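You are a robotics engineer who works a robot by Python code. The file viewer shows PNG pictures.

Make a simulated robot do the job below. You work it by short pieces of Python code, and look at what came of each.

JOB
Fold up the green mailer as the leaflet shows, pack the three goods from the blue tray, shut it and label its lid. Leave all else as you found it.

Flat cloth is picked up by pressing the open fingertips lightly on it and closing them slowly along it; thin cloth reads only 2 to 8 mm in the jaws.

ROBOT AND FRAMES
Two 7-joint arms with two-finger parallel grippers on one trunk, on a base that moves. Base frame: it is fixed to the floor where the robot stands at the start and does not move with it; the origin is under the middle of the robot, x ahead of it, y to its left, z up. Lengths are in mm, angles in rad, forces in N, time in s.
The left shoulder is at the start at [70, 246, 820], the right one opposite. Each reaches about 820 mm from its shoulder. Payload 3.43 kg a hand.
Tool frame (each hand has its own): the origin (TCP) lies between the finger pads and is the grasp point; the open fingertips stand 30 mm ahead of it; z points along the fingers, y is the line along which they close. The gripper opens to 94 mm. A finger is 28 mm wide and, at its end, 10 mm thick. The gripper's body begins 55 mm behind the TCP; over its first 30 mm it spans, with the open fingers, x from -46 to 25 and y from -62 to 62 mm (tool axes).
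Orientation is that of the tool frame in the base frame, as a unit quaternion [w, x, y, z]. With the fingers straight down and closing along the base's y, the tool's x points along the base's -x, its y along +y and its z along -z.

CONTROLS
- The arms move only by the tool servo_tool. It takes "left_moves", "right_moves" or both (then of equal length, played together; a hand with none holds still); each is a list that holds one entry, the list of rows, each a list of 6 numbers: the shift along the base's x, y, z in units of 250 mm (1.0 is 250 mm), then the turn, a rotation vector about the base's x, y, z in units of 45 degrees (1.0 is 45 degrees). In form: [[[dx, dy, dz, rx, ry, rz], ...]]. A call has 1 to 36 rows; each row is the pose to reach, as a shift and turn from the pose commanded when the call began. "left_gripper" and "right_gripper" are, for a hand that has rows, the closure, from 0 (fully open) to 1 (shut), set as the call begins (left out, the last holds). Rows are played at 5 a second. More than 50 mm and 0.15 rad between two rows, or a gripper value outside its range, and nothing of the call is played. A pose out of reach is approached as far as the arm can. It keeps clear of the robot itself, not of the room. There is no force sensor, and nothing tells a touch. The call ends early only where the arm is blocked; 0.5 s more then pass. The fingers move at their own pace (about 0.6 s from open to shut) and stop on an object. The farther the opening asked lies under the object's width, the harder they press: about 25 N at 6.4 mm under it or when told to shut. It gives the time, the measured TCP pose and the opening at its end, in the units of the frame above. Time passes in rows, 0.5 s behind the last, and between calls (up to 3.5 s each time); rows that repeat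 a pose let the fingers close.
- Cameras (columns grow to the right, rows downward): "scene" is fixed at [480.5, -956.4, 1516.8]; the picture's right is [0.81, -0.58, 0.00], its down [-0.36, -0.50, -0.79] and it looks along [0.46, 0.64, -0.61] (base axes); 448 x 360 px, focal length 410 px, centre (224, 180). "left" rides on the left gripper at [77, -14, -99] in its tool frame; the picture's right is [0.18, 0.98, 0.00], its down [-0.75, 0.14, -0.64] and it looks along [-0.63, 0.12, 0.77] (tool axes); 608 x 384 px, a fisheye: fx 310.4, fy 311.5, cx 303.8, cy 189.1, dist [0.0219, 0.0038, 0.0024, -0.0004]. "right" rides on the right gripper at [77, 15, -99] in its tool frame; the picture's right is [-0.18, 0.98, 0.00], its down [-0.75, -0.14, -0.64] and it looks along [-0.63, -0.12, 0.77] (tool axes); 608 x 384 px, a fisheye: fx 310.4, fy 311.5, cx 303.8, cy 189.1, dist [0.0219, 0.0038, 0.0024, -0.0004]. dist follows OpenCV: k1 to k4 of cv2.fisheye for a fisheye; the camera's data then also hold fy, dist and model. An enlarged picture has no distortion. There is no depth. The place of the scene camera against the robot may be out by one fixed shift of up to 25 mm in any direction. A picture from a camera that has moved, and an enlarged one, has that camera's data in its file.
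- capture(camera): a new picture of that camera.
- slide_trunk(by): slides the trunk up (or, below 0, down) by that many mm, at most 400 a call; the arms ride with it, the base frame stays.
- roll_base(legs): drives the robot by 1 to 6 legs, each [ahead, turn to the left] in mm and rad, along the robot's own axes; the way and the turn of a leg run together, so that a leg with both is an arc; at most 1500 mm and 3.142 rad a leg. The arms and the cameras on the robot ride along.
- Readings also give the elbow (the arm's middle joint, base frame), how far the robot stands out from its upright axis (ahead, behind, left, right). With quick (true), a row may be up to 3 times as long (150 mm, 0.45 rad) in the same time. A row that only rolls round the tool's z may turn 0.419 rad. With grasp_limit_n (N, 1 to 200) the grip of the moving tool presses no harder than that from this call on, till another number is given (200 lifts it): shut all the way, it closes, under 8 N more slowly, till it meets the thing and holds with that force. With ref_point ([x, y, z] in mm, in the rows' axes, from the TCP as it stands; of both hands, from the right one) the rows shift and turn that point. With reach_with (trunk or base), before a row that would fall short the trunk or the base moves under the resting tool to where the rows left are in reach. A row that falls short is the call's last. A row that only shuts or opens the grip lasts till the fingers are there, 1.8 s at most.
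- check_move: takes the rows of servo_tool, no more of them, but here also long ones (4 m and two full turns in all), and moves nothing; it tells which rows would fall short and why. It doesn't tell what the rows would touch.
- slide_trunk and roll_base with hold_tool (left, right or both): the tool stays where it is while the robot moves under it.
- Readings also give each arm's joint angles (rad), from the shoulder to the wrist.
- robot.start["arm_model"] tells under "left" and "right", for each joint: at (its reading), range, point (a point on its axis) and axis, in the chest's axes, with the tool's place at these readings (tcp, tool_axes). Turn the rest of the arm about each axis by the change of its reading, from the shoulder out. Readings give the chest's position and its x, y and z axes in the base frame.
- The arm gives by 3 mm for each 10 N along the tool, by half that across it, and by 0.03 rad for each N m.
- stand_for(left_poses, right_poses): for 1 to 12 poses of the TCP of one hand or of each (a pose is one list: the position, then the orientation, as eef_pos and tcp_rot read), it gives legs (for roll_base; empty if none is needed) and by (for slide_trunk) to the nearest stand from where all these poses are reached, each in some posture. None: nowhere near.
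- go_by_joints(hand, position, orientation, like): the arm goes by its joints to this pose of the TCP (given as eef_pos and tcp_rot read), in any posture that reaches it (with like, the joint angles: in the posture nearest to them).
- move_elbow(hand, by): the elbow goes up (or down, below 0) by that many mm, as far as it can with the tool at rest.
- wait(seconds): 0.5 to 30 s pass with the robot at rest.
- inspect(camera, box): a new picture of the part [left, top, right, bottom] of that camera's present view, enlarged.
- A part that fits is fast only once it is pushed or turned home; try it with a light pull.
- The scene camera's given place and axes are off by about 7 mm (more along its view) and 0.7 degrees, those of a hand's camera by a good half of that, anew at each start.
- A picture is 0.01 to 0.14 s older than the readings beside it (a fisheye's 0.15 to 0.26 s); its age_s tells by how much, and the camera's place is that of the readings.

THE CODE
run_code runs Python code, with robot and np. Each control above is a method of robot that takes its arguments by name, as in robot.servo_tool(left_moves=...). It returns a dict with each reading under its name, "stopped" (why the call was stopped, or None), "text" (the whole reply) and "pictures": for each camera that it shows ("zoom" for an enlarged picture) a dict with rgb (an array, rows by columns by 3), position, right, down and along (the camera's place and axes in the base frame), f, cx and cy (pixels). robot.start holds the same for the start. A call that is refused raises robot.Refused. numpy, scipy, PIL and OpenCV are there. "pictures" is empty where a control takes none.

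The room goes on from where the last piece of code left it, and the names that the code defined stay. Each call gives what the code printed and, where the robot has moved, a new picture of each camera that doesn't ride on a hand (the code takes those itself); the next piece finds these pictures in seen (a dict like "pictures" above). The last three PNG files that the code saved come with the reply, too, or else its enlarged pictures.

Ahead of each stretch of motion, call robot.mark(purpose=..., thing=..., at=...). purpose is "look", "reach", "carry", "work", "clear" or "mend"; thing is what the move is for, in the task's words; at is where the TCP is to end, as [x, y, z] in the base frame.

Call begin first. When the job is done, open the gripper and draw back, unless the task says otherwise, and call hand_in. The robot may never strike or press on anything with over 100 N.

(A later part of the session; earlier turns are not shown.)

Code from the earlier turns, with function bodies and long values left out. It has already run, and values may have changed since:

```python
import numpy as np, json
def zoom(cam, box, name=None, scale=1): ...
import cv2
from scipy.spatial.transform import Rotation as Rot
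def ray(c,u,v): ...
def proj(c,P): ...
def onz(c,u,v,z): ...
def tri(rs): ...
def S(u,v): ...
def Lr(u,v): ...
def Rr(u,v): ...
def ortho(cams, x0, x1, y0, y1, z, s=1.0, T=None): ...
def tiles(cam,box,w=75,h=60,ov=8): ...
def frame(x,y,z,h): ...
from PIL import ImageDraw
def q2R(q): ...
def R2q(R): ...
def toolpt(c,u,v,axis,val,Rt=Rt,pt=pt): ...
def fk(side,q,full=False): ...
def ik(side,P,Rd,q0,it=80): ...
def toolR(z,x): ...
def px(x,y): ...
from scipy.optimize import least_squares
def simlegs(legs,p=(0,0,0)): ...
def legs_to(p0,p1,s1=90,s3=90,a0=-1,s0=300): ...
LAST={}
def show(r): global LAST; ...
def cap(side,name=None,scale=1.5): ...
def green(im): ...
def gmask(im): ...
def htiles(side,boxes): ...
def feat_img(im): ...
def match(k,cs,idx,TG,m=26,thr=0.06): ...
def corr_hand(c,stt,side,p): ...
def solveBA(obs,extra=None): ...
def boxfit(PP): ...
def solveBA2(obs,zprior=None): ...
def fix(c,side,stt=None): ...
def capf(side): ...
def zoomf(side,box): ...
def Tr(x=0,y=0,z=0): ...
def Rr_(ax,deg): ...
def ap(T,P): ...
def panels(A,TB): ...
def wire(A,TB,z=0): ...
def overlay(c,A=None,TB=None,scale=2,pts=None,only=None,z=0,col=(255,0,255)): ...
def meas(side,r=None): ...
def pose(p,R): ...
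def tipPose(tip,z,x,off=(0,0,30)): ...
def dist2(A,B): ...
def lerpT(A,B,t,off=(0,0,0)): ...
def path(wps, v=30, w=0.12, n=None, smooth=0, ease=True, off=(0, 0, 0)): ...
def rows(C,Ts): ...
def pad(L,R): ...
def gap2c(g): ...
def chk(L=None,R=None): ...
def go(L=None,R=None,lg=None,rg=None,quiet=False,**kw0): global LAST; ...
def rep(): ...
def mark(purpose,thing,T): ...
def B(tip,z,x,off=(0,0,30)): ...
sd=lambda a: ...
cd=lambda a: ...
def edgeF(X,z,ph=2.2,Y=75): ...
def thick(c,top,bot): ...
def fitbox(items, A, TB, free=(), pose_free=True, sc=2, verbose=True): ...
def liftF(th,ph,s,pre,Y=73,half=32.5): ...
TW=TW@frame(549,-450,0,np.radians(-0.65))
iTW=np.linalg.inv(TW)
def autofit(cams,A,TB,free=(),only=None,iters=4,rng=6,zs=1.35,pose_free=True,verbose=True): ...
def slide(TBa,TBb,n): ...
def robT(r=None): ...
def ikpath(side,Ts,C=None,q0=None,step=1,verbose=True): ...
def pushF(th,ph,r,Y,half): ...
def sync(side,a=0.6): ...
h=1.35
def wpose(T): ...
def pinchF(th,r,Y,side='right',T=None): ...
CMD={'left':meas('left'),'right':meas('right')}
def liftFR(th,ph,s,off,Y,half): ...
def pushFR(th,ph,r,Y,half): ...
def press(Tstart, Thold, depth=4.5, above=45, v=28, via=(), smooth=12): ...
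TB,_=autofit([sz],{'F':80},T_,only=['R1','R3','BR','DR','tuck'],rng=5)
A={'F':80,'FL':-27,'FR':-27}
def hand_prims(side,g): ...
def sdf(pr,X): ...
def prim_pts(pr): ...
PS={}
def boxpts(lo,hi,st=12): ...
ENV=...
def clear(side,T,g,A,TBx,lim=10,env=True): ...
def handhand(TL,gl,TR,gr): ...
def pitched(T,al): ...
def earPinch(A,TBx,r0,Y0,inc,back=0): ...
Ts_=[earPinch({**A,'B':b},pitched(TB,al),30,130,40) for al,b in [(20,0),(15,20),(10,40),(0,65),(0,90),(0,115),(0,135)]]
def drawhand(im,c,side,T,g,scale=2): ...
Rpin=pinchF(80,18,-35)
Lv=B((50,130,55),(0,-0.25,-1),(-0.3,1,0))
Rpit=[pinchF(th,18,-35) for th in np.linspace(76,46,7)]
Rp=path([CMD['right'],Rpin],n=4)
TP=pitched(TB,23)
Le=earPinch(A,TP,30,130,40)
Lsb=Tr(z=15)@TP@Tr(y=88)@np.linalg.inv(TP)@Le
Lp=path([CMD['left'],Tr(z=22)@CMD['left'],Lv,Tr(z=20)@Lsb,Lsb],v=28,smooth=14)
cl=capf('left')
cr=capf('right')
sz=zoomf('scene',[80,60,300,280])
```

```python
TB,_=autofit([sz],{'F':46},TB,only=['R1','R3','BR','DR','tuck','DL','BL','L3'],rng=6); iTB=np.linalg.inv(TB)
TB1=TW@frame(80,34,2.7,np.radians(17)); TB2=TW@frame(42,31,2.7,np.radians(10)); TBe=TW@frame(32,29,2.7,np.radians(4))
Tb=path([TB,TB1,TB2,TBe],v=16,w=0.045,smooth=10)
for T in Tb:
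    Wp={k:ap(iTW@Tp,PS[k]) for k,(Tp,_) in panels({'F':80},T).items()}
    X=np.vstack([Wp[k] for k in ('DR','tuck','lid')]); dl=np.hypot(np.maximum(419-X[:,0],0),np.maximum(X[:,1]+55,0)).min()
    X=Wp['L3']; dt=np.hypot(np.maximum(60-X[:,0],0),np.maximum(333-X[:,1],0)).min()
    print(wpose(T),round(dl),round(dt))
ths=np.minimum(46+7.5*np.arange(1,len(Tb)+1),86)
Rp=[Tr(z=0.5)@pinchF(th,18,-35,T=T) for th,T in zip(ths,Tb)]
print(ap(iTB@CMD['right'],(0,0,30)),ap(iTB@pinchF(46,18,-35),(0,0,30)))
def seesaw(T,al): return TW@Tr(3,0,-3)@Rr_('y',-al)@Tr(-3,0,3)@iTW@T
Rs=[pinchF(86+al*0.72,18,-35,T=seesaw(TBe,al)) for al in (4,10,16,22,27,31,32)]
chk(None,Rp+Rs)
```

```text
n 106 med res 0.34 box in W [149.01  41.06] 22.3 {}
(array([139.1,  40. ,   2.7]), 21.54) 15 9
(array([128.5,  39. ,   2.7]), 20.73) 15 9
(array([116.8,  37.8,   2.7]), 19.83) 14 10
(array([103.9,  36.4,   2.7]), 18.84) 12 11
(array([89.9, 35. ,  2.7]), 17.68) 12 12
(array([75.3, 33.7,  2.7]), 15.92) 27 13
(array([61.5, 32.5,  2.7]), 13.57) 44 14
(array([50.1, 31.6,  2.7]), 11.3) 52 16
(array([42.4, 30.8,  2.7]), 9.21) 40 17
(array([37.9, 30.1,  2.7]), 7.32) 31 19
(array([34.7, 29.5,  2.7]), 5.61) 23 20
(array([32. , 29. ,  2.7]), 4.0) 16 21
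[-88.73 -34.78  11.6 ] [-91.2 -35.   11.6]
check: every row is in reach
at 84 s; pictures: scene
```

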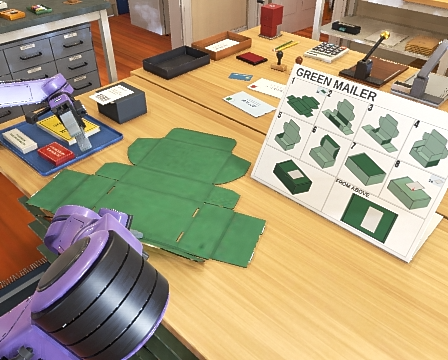

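```python
print([clear('left',CMD['left'],50,{'F':100},seesaw(TBe,al),lim=25,env=False) for al in (0,15,32)])
mark('carry','green mailer blank to the bench edge',Rp[-1])
go(None,Rp)
cl=capf('left'); cr=capf('right'); sz=zoomf('scene',[60,110,300,320])
A={'F':86,'FL':-27,'FR':-27}
TB,_=autofit([sz],A,TBe,only=['R1','R3','BR','DR','tuck','DL','BL','L3'],rng=10,iters=6); iTB=np.linalg.inv(TB); rep()
overlay(cl,A,TB).save('a.png'); overlay(cr,A,TB).save('b.png'); overlay(sz,A,TB).save('c.png')
```

```text
[{}, {}, {}]
  left tip(box) [ 94.38 217.04  86.95] err [-2.04 -0.65  0.1 ] deg [-0.22  0.01 -0.02] gap 49.5 q [ 1.79  0.92  1.15  1.13  0.62 -2.    0.16]
  right tip(box) [-198.86   25.41   16.66] err [ 0.97  0.11 -0.43] deg [ 0.33  0.19 -0.16] gap 7.4 q [ 2.66  0.39  0.9   2.26 -0.5  -1.15 -0.03]
n 112 med res 0.39 box in W [31.85 26.11] 3.93 {}
  left tip(box) [139.05 242.62  86.95] err [-1.73 -1.26  0.1 ] deg [-0.21 -0.06 -0.02] gap 49.5 q [ 1.79  0.92  1.15  1.13  0.62 -2.    0.16]
  right tip(box) [-78.82 -31.7   16.66] err [ 0.89  0.41 -0.43] deg [ 0.25  0.29 -0.16] gap 7.4 q [ 2.66  0.39  0.9   2.26 -0.5  -1.15 -0.03]
at 87 s; pictures: scene, a.png, b.png, c.png
```

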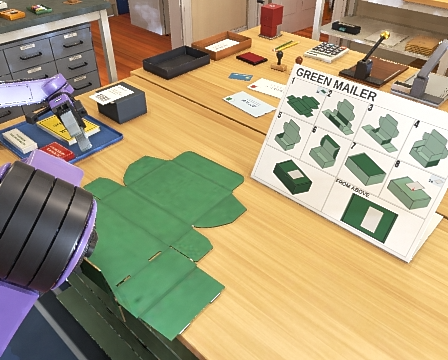

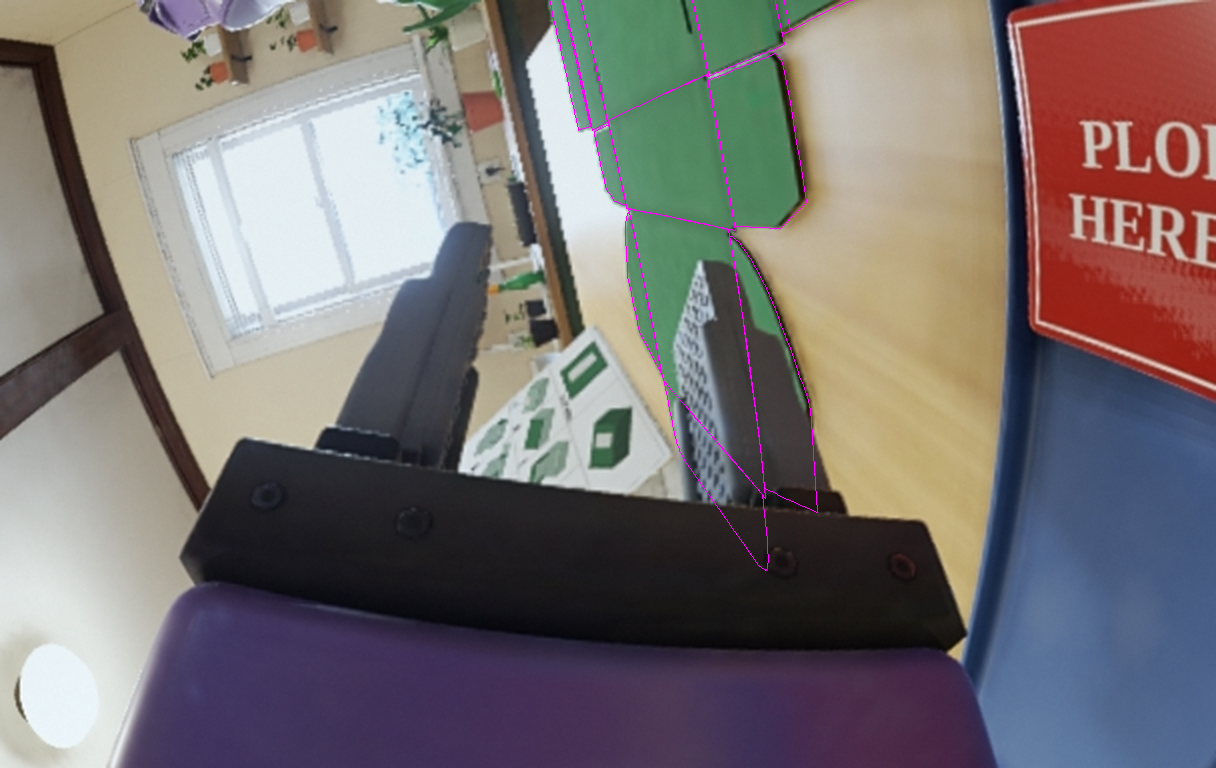

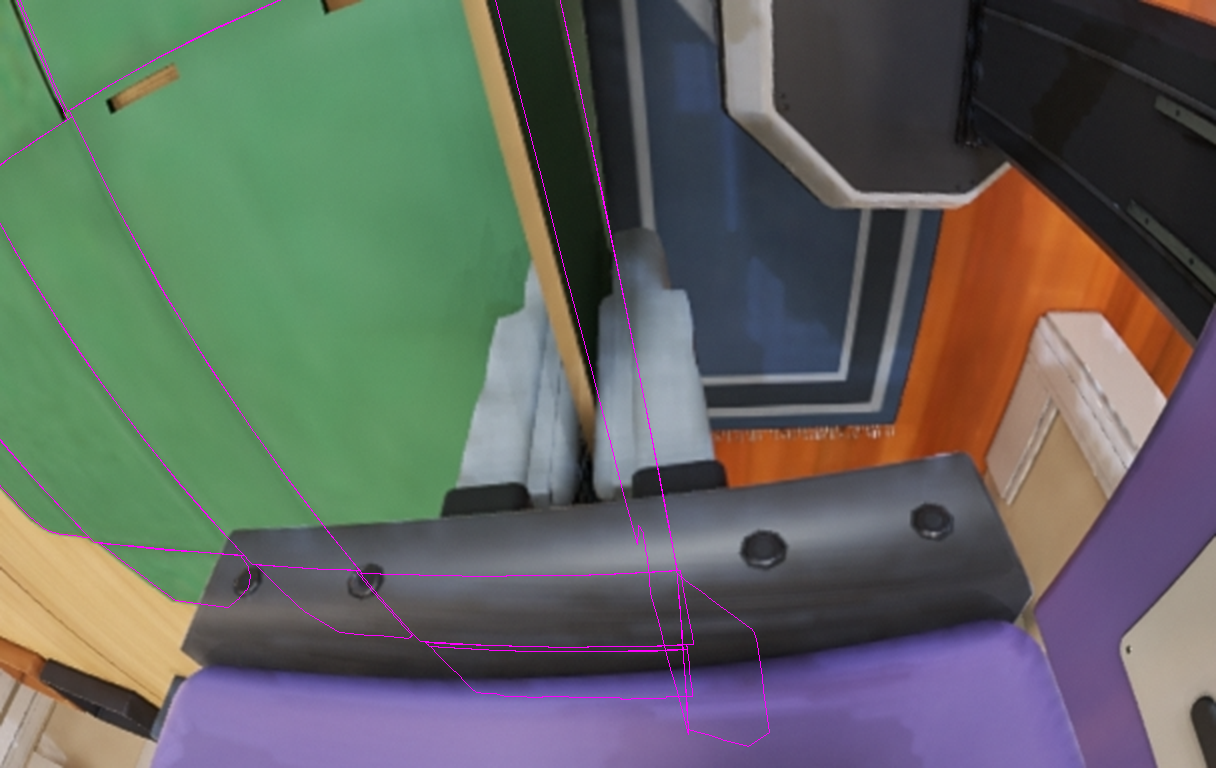

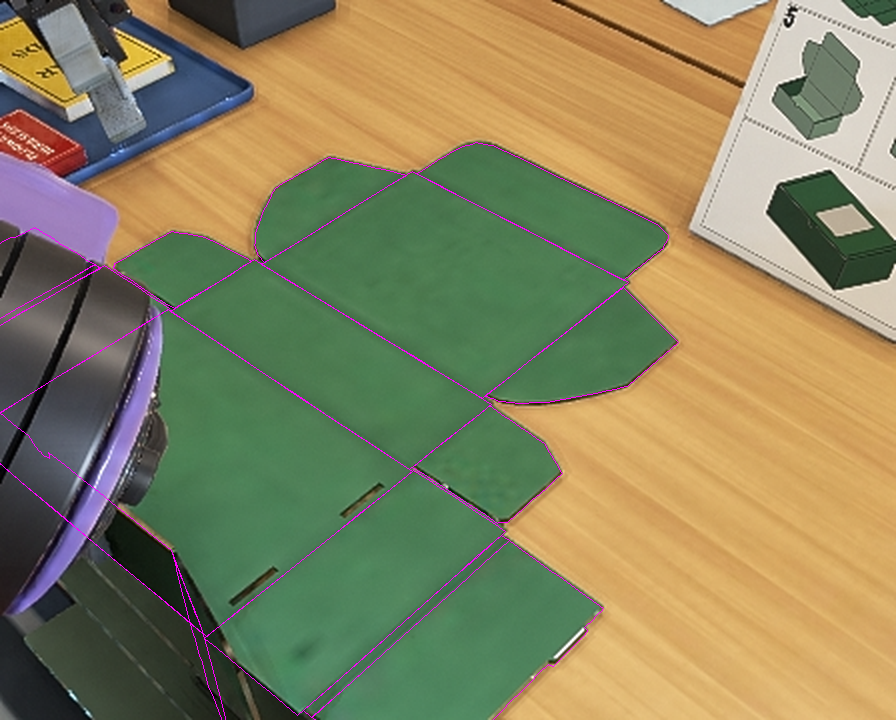

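```python
mark('work','rock the blank over the bench edge',Rs[-1])
go(None,Rs)
TP=seesaw(TB,32); A={'F':109,'FL':-27,'FR':-27,'B':-10}
cl=capf('left'); cr=capf('right'); sz=zoomf('scene',[60,90,300,320])
overlay(cl,A,TP).save('a.png'); overlay(cr,A,TP).save('b.png'); overlay(sz,A,TP).save('c.png')
```

```text
left tip(box) [139.49 243.85  87.05] err [-1.3  -0.03  0.2 ] deg [-0.21 -0.06 -0.02] gap 49.5 q [ 1.78  0.92  1.15  1.13  0.62 -2.    0.16]
  right tip(box) [-76.81 -32.04  -7.89] err [ 0.53 -0.22  1.5 ] deg [ 0.11 -0.28 -0.02] gap 7.4 q [ 2.73  0.27  0.87  2.36 -0.74 -0.94  0.13]
at 89 s; pictures: scene, a.png, b.png, c.png
```

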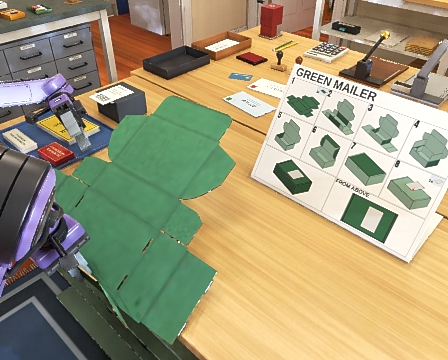

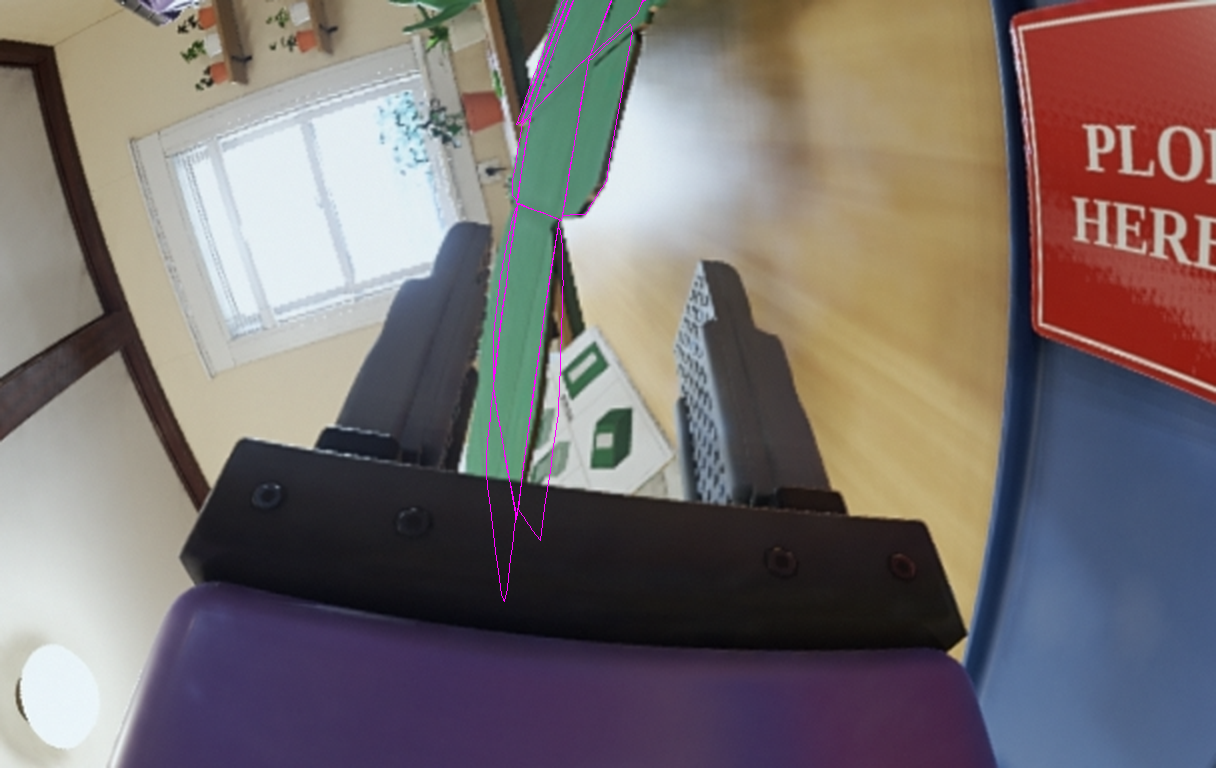

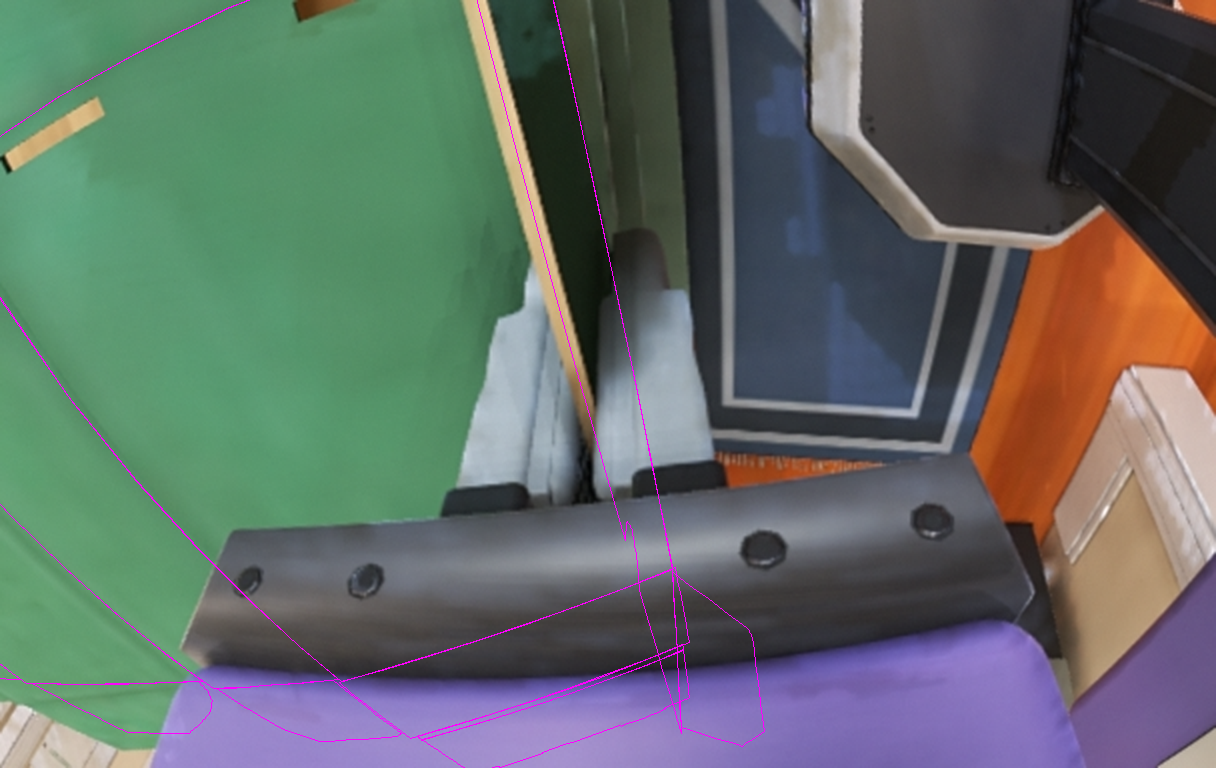

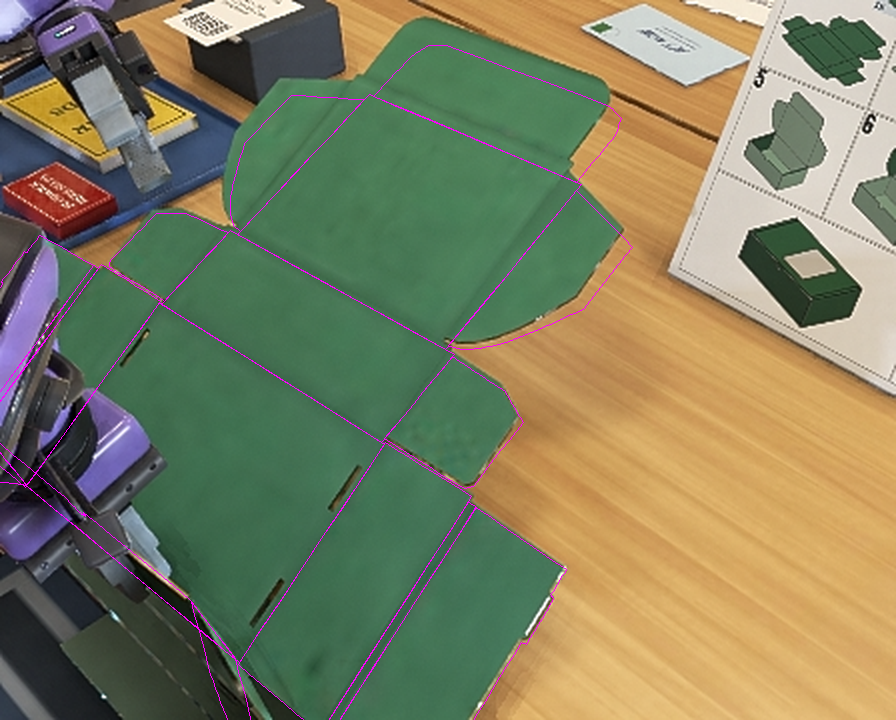

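```python
def fit6(items,A,TB,free=(),w=(0.05,0.05,0.05,0.05,0.05,0.05),sc=2):
    def build(v):
        T=TB@pose(v[:3],Rot.from_rotvec(v[3:6]/150).as_matrix()); A2=dict(A)
        for k,a in zip(free,v[6:]): A2[k]=A.get(k,0)+a
        return T,A2
    def res(v):
        T,A2=build(v); P=panels(A2,T); r=[]
        for c,uv,pn,x in items:
            o,d=ray(c,uv[0]/sc,uv[1]/sc); r+=list(np.cross(ap(P[pn][0],x)-o,d))
        return np.r_[r,v[:6]*np.array(w),v[6:]*0.01]
    s=least_squares(res,np.zeros(6+len(free))); T,A2=build(s.x)
    print('shift',s.x[:3],'rot deg',np.degrees(s.x[3:6]/150),{k:round(float(A2[k]),1) for k in free},'res',np.linalg.norm(s.fun[:3*len(items)].reshape(-1,3),axis=1))
    return T,A2
it=[(sz,(566,569),'R3',(73.3,73.6,h)),(sz,(385,439),'base',(78.7,-120.7,h)),(sz,(160,299),'base',(78.7,120.7,h)),(sz,(623,229),'DR',(66.2,127,h)),(sz,(280,79),'DL',(66.2,-127,h)),(sz,(570,162),'lid',(155.5,-109.8,h)),(sz,(356,76),'lid',(155.5,109.8,h)),(sz,(450,343),'B',(74.7,-115,h)),
(cl,(583,213),'BL',(49.7,-69.5,0)),(cl,(604,188),'BL',(74.7,-57.5,0)),(cr,(97,97),'base',(24.8,-117.6,h)),(cr,(0,158),'base',(57.2,-117.6,h))]
TP2,A2=fit6(it,A,TP,free=['B','lid'],w=(0.2,)*6)
Le=earPinch(A2,TP2,30,130,40)
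print(clear('left',Le,50,A2,TP2,lim=15), clear('left',Le,3,A2,TP2,lim=15))
overlay(cl,A2,TP2).save('a.png'); overlay(sz,A2,TP2).save('c.png')
```

```text
shift [ 0.77  2.29 -3.07] rot deg [ 0.14 -0.19  0.23] {'B': -6.9, 'lid': 3.0} res [1.97 1.84 2.24 2.   0.77 1.66 1.73 2.68 0.81 1.83 1.06 1.39]
{'body|DL': 3} {'f+|B': 2, 'f+|BL': 0, 'carr|BL': 9, 'f-|B': 2, 'f-|BL': 0, 'body|DL': 3}
at 89 s; pictures: a.png, c.png
```

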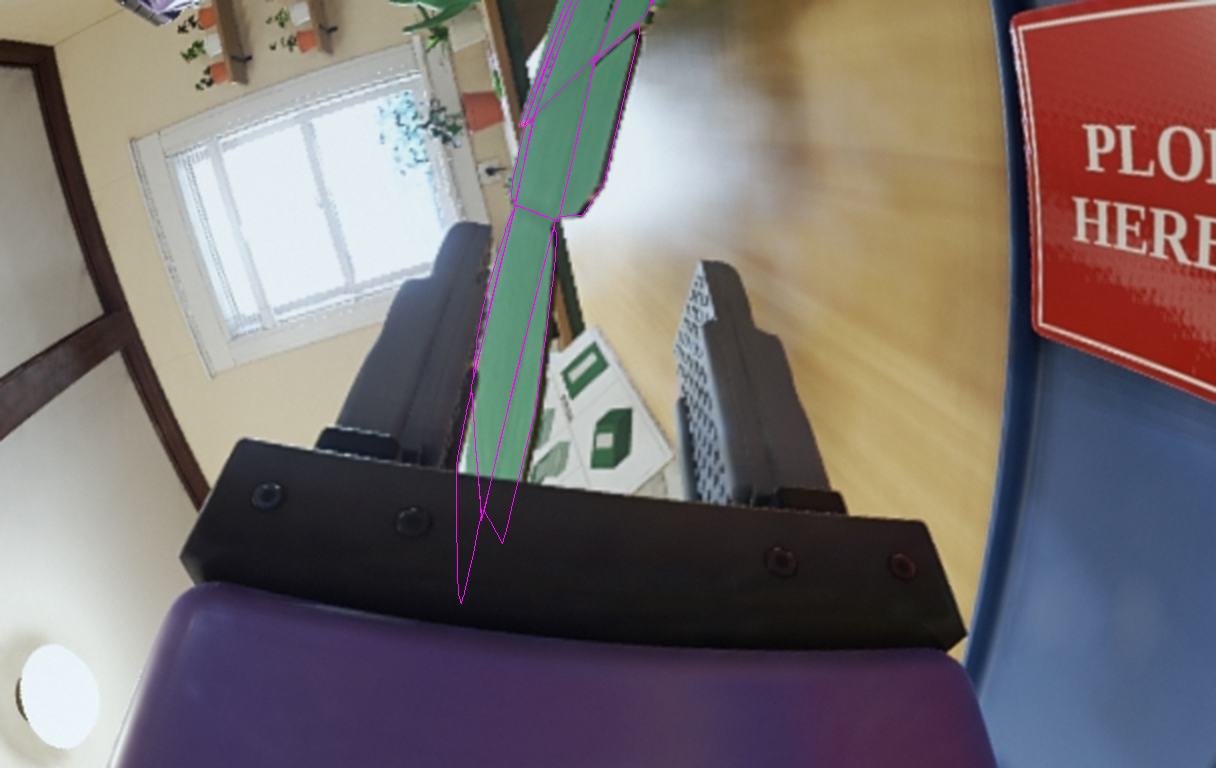

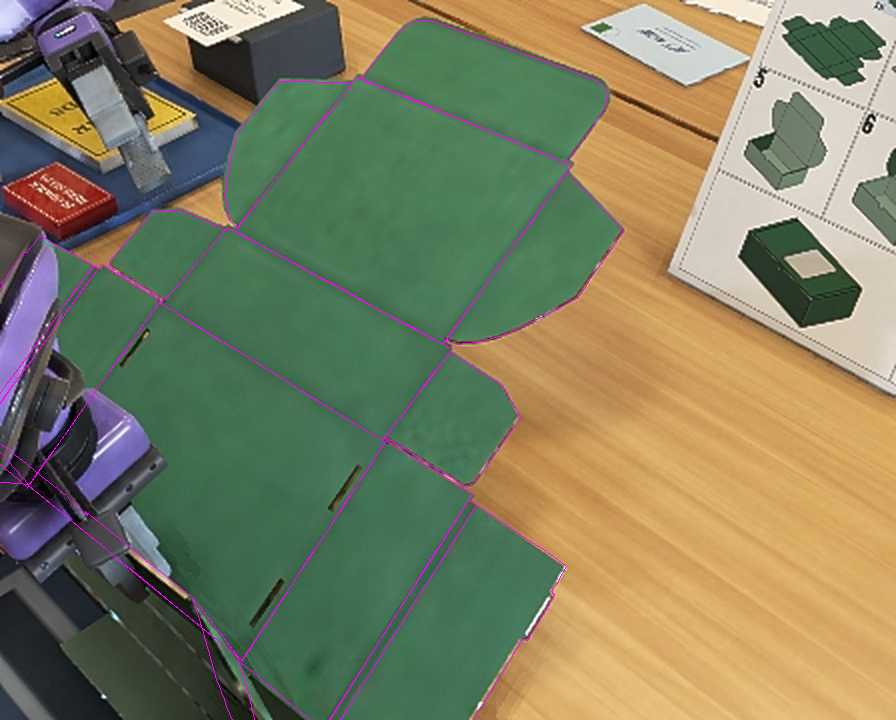

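```python
z=zoomf('scene',[10,60,130,156]); drawhand(overlay(z),z,'left',meas('left'),50).save('a.png')
sync('left',0.7)
Lpre=TP2@Tr(y=75)@np.linalg.inv(TP2)@Le
Lp=path([CMD['left'],Lpre,Le],v=18,smooth=12)
print([clear('left',T,50,A2,TP2,lim=8) for T in Lp])
TBf=TB@Tr(0,2,0)
def stateT(al): 
    return lerpT(seesaw(TBf,al),seesaw(TBf,al)@np.linalg.inv(seesaw(TBf,32))@TP2,al/32)
seq=[(32,-6.9),(28,2),(22,14),(15,27),(8,40),(3,51),(1,58)]
seq2=[(1,b) for b in (65,72,79,86,93,100,107,114,120,126,131,134)]
LF=lambda al,b,dx=0: TW@Tr(dx)@iTW@earPinch({'B':b},stateT(al),30,130,40)
for al,b in seq+seq2[::3]+seq2[-1:]:
    print(al,b,{k:v for k,v in clear('left',LF(al,b),3,{'B':b,'F':80,'FL':-27},stateT(al)).items() if k not in('f+|B','f-|B','f+|BL','f-|BL','carr|BL','body|DL')})
chk(Lp[::2]+[Le]+[LF(*s) for s in seq[1:]+seq2])
```

```text
[{}, {}, {'body|goods': 4}, {'body|goods': 0}, {'body|goods': 1}, {}, {}, {}, {}, {'body|DL': 3}]
32 -6.9 {}
28 2 {}
22 14 {}
15 27 {}
8 40 {}
3 51 {'cam|goods': 6}
1 58 {'cam|goods': 5}
1 65 {'cam|goods': 7}
1 86 {'cam|goods': 9}
1 107 {'cam|goods': 9}
1 126 {'f-|L1': 8, 'cam|tray': 7}
1 134 {'f-|L1': 5, 'f-|table': 8, 'body|L3': 7, 'body|table': 10, 'cam|L3': 3, 'cam|tray': 5, 'cam|table': 5}
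check: every row is in reach
at 89 s; pictures: scene, a.png
```

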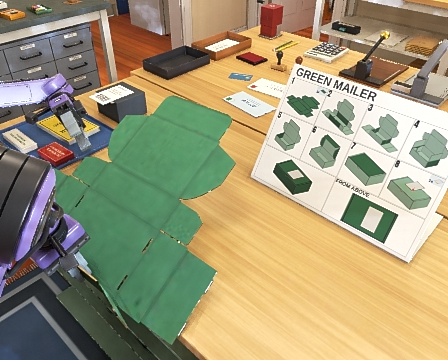

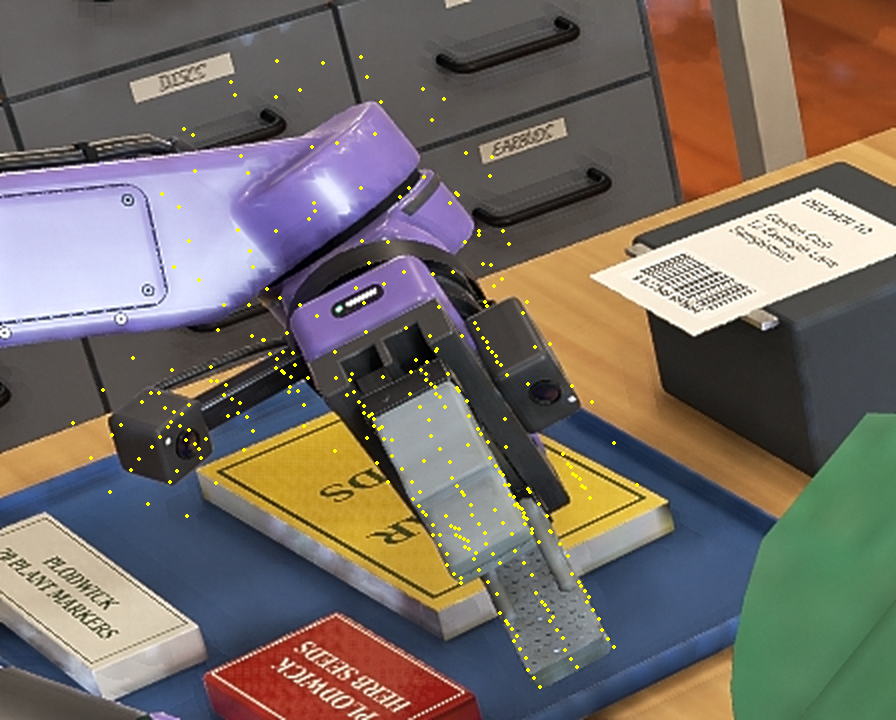

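```python
_hp=hand_prims
def hand_prims(side,g):
    P=[]
    def bx(nm,lo,hi,R=np.eye(3),o=(0,0,0)):
        lo=np.array(lo,float);hi=np.array(hi,float); P.append((nm,'box',np.array(o)+R@((lo+hi)/2),R,(hi-lo)/2))
    for s,nm in ((1,'f+'),(-1,'f-')):
        ys=lambda a,b:sorted([s*(g/2+a),s*(g/2+b)])
        y=ys(0,10); bx(nm,(-14,y[0],0),(14,y[1],30))
        y=ys(0,14); bx(nm,(-14,y[0],-45),(14,y[1],0))
        y=ys(2,16); bx('carr',(-16,y[0],-56),(16,y[1],-45))
    w=max(52,g/2+15); bx('body',(-25,-w,-104),(25,w,-55)); bx('blk',(-46,-22,-102),(-25,22,-56))
    P.append(('ring','cyl',np.array([0,0,-122.]),None,(41,20)))
    P.append(('wrist','sph',np.array([0,0,-185.]),None,58))
    sg=-1 if side=='left' else 1
    al=np.array([-0.63,-0.12*sg,0.77]); rt=np.array([-0.18*sg,0.98,0]); al/=np.linalg.norm(al); rt-=al*(al@rt); rt/=np.linalg.norm(rt)
    bx('cam',(-15,-15,-28),(15,15,1),np.stack([rt,np.cross(al,rt),al],1),(77,14.5*sg,-99))
    bx('brk',(40,8*sg-8,-126),(80,8*sg+8,-110))
    return P
Lpre=TP2@Tr(y=80,z=14)@np.linalg.inv(TP2)@Le
Lp=path([CMD['left'],Tr(z=8)@Lpre,TP2@Tr(y=40,z=8)@np.linalg.inv(TP2)@Le,Le],v=18,smooth=10)
print([clear('left',T,50,A2,TP2,lim=8) for T in Lp])
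mark('reach','left back ear of the green mailer',Le)
go(Lp)
cl=capf('left'); overlay(cl,A2,TP2).save('a.png')
sz=zoomf('scene',[70,120,170,200]); overlay(sz,A2,TP2).save('b.png')
```

```text
[{}, {}, {}, {}, {'f+|BL': 7}, {}, {}, {}, {}, {'blk|DL': 3}]
  left tip(box) [ 89.11 135.17  61.38] err [-1.09  1.23  0.34] deg [-0.25  0.2   0.14] gap 49.5 q [ 1.71  0.72  1.2   1.22  0.59 -2.    0.05]
  right tip(box) [-76.85 -32.    -7.9 ] err [ 0.53 -0.22  1.5 ] deg [ 0.22 -0.2  -0.1 ] gap 7.4 q [ 2.73  0.27  0.87  2.36 -0.74 -0.94  0.13]
at 91 s; pictures: scene, a.png, b.png
```

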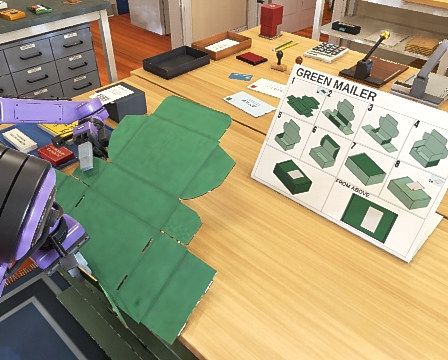

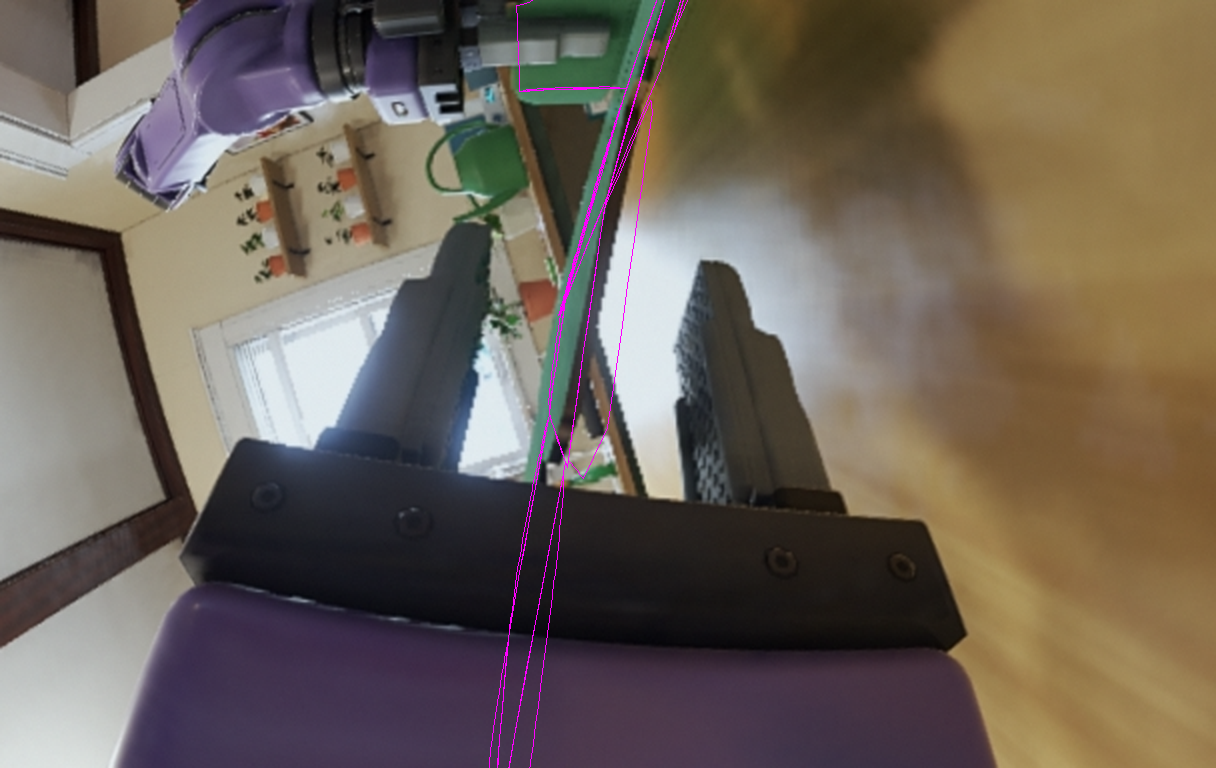

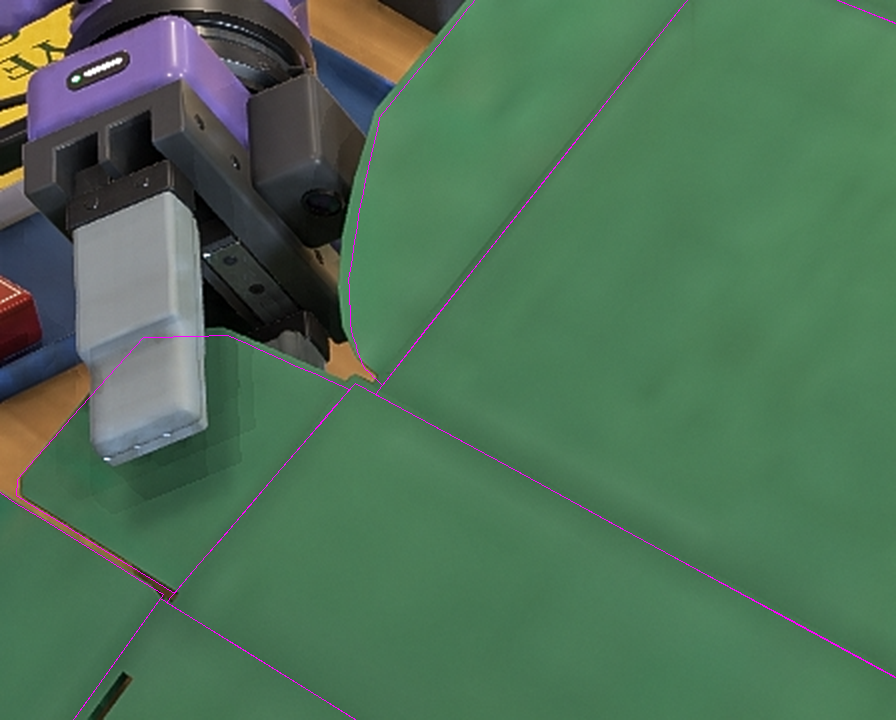

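```python
mark('work','fold the back wall up',LF(*seq[-1]))
go([Le],lg=0,quiet=True); print(LAST['left_finger_gap'])
Lp=[LF(*s) for s in seq[1:]]
Rp=[pinchF(86+al*0.72-(32-al)*0.1,18,-35,T=seesaw(TBe,al)) for al,b in seq[1:]]
print([round(dist2(a,b)[1],3) for a,b in zip([Le]+Lp,Lp)])
go(Lp,Rp)
A={'F':84,'FL':-27,'FR':-27,'B':58}
cl=capf('left'); cr=capf('right'); sz=zoomf('scene',[40,90,300,320])
overlay(cl,A,stateT(1)).save('a.png'); overlay(cr,A,stateT(1)).save('b.png'); overlay(sz,A,stateT(1)).save('c.png')
```

```text
6.5
[np.float64(0.085), np.float64(0.105), np.float64(0.105), np.float64(0.105), np.float64(0.105), np.float64(0.087)]
  left tip(box) [ 95.15 132.63  26.33] err [1.11 0.66 0.19] deg [-0.22  0.3   0.12] gap 6.6 q [ 1.79  0.88  1.23  1.52  0.03 -1.51 -0.46]
  right tip(box) [-81.94 -31.65  15.44] err [-1.18  0.44 -0.23] deg [ 0.28  0.15 -0.29] gap 7.4 q [ 2.71  0.38  0.9   2.31 -0.57 -1.08  0.01]
at 94 s; pictures: scene, a.png, b.png, c.png
```

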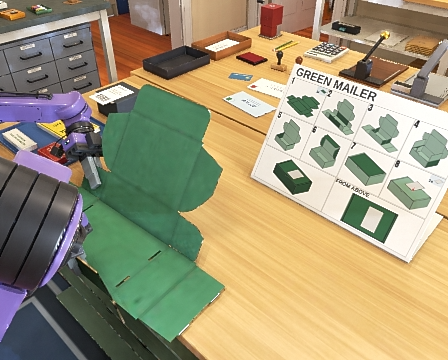

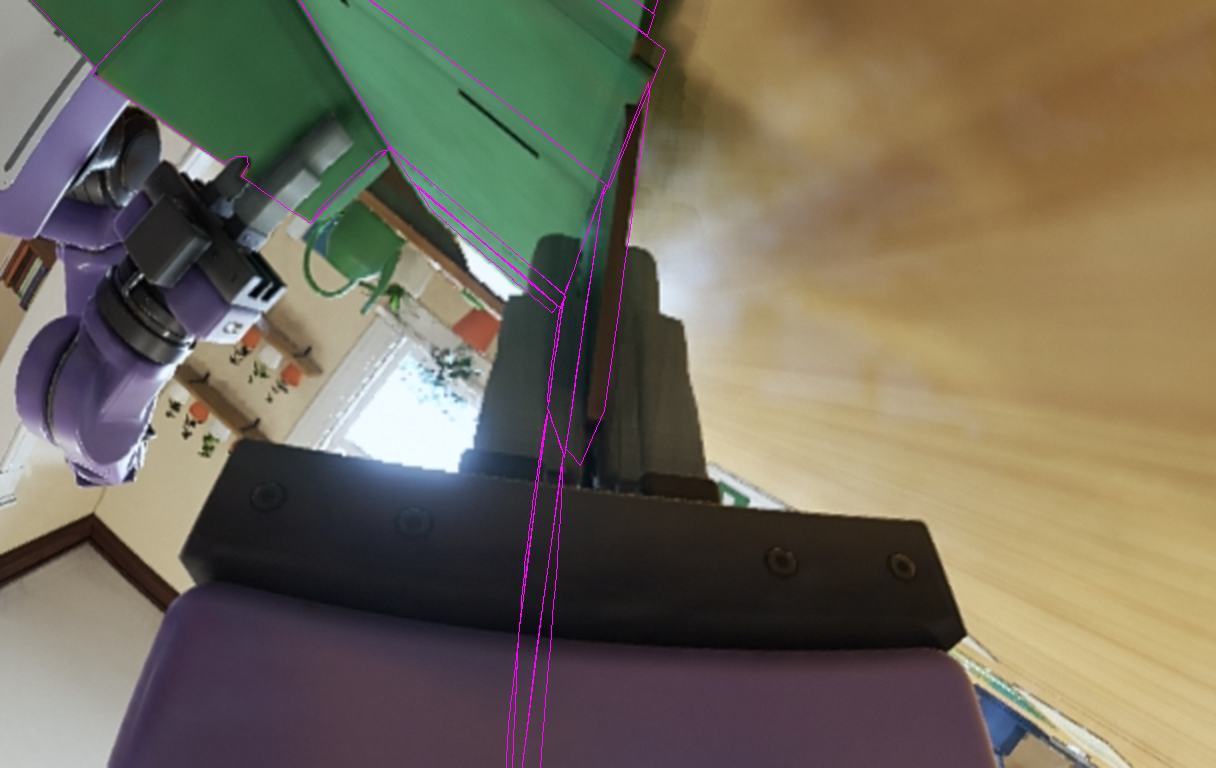

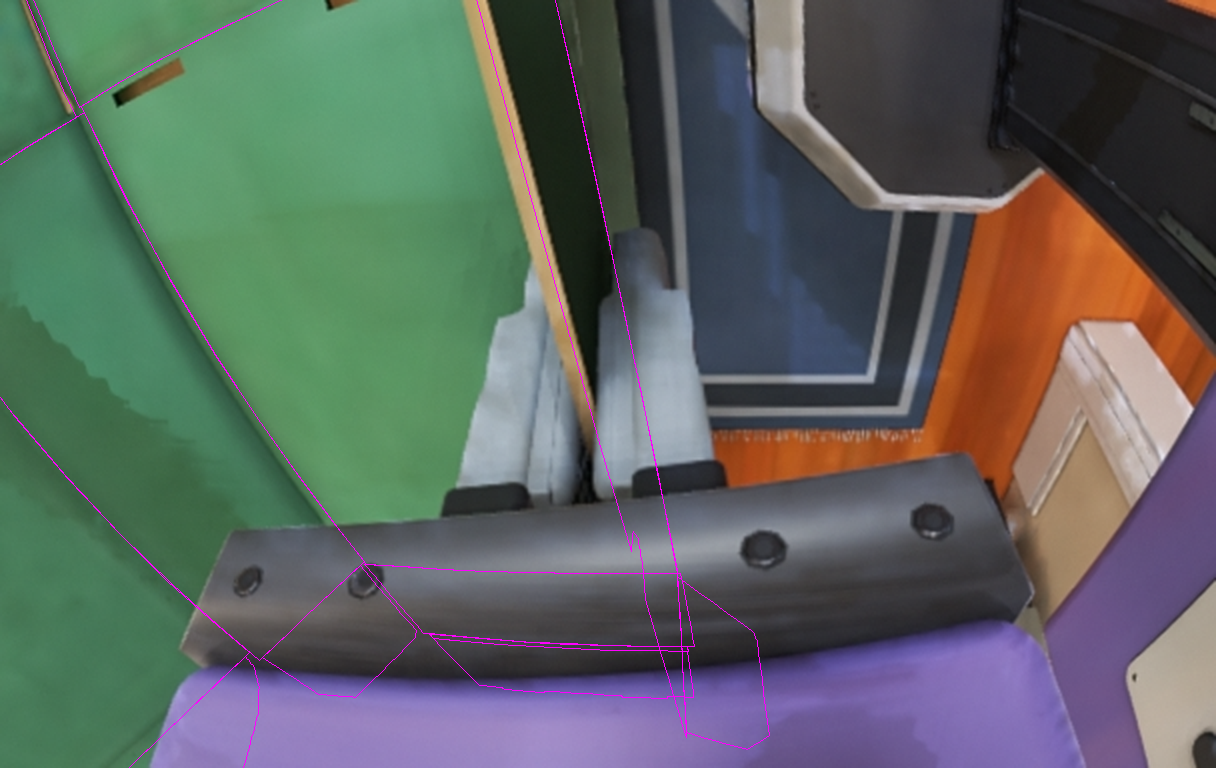

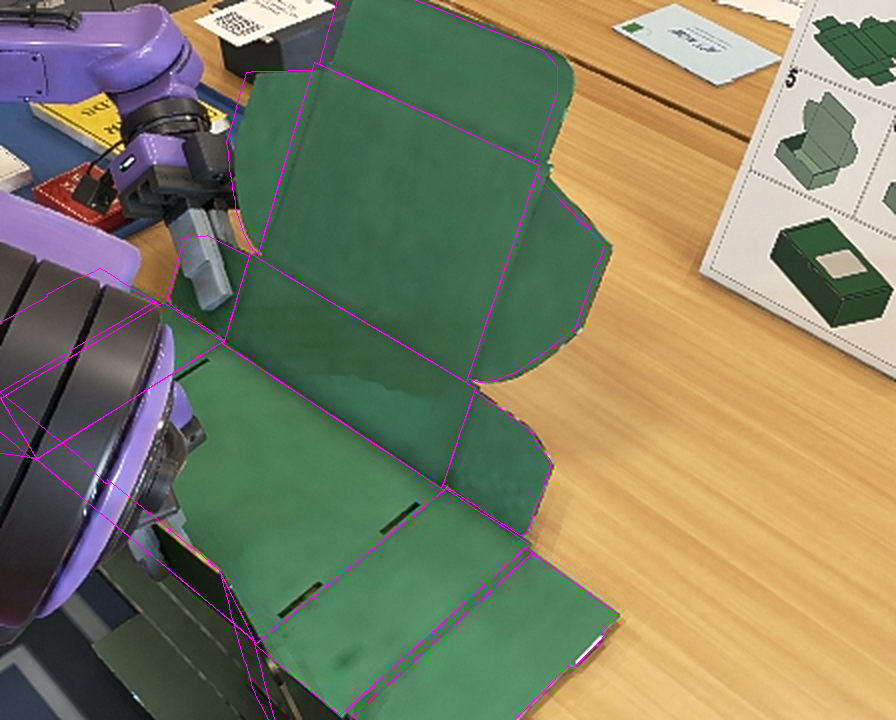

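```python
mark('clear','front wall of the green mailer',CMD['right'])
Ro=Tr(z=22)@CMD['right']
go(None,path([CMD['right'],Ro],n=3),rg=50)
cr=capf('right'); cl=capf('left'); overlay(cr,{**A,'F':80},stateT(1)).save('b.png'); overlay(cl,{**A,'F':80},stateT(1)).save('a.png')
```

```text
left tip(box) [ 94.52 132.4   26.72] err [0.53 0.4  0.59] deg [-0.15  0.37  0.07] gap 6.6 q [ 1.79  0.88  1.23  1.52  0.03 -1.51 -0.46]
  right tip(box) [-82.01 -33.38  38.45] err [-1.33 -1.28  0.77] deg [ 0.25 -0.   -0.22] gap 50.4 q [ 2.74  0.41  0.92  2.29 -0.49 -1.16 -0.01]
at 95 s; pictures: scene, b.png, a.png
```

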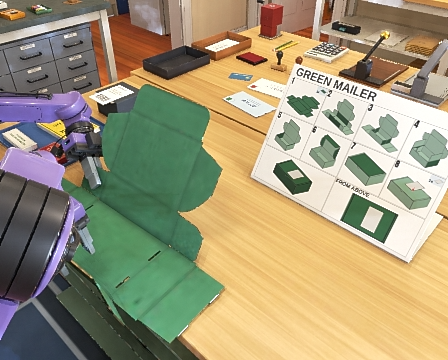

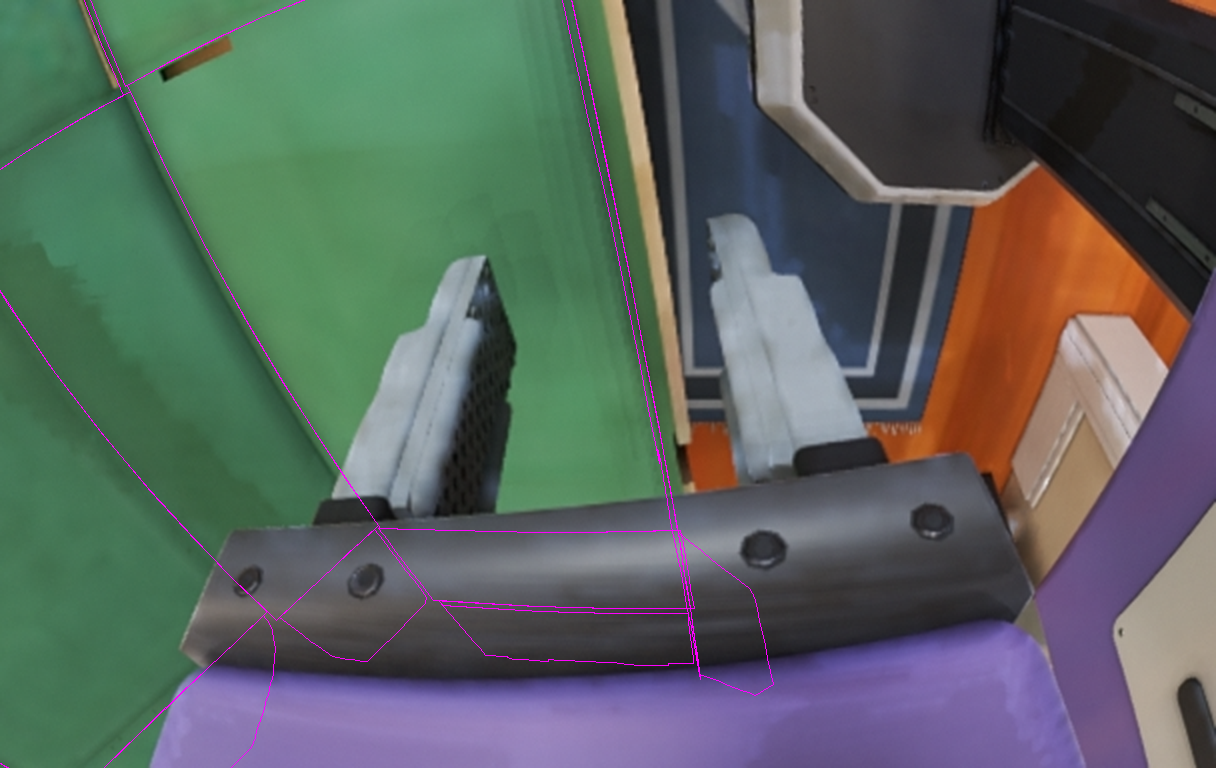

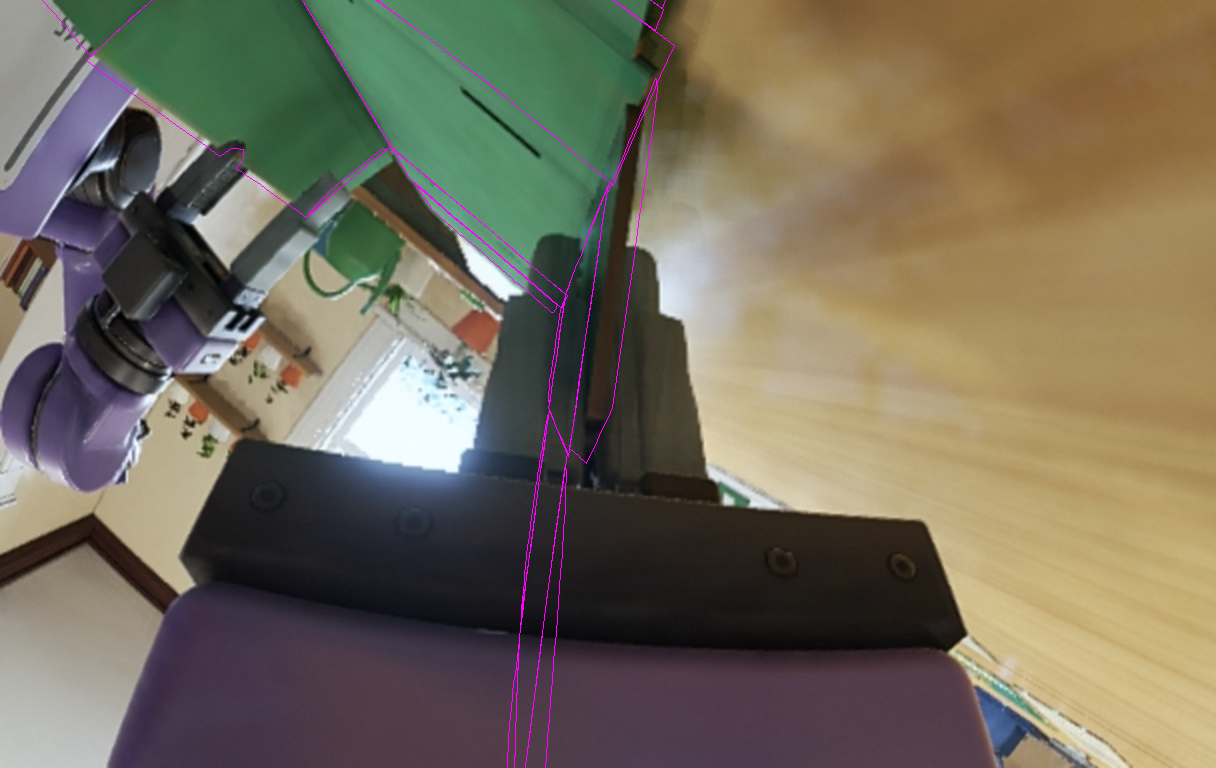

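```python
A={'F':74,'FL':-27,'FR':-27}
Rsb=B((-45,-255,95),(0.05,0.12,-1),(0,-1,0))
Rp=path([CMD['right'],B((-86,-36,90),(sd(6),0,-cd(6)),(0,-1,0)),B((-70,-150,100),(0.05,0.05,-1),(0,-1,0)),Rsb],v=32,smooth=12)
Lp=[LF(1,b) for b in (59,61,64,68,72,77,83,90,97,104,111,117,123,128,132,134,134)]
bs=(59,61,64,68,72,77,83,90,97,104,111,117,123,128,132,134,134)
Lp_,Rp_=pad(Lp,Rp)
print(len(Rp),[(b,clear('right',T,50,{**A,'B':b},TB,lim=15,env=False)) for b,T in zip(bs,Rp_)])
chk(Lp,Rp)
mark('work','over-bend the back wall',Lp[-1])
go(Lp,Rp)
A['B']=134
cl=capf('left'); cr=capf('right'); sz=zoomf('scene',[0,110,260,320])
overlay(cl,A,stateT(1)).save('a.png'); overlay(cr,A,stateT(1)).save('b.png'); overlay(sz,A,stateT(1)).save('c.png')
```

```text
11 [(59, {'f+|F': 9}), (61, {'f+|F': 10}), (64, {}), (68, {}), (72, {}), (77, {}), (83, {}), (90, {}), (97, {}), (104, {}), (111, {}), (117, {}), (123, {}), (128, {}), (132, {}), (134, {}), (134, {})]
check: every row is in reach
  left tip(box) [ 58.11 132.24  22.26] err [0.77 0.21 0.79] deg [-0.1   0.3   0.02] gap 6.6 q [ 1.87  1.43  1.12  2.39 -1.49 -0.4  -0.87]
  right tip(box) [ -45.66 -255.35   94.46] err [-0.55 -0.49 -0.55] deg [0.26 0.2  0.1 ] gap 50.4 q [ 2.64  1.32  0.91  2.16 -0.42 -2.03 -0.16]
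at 99 s; pictures: scene, a.png, b.png, c.png
```

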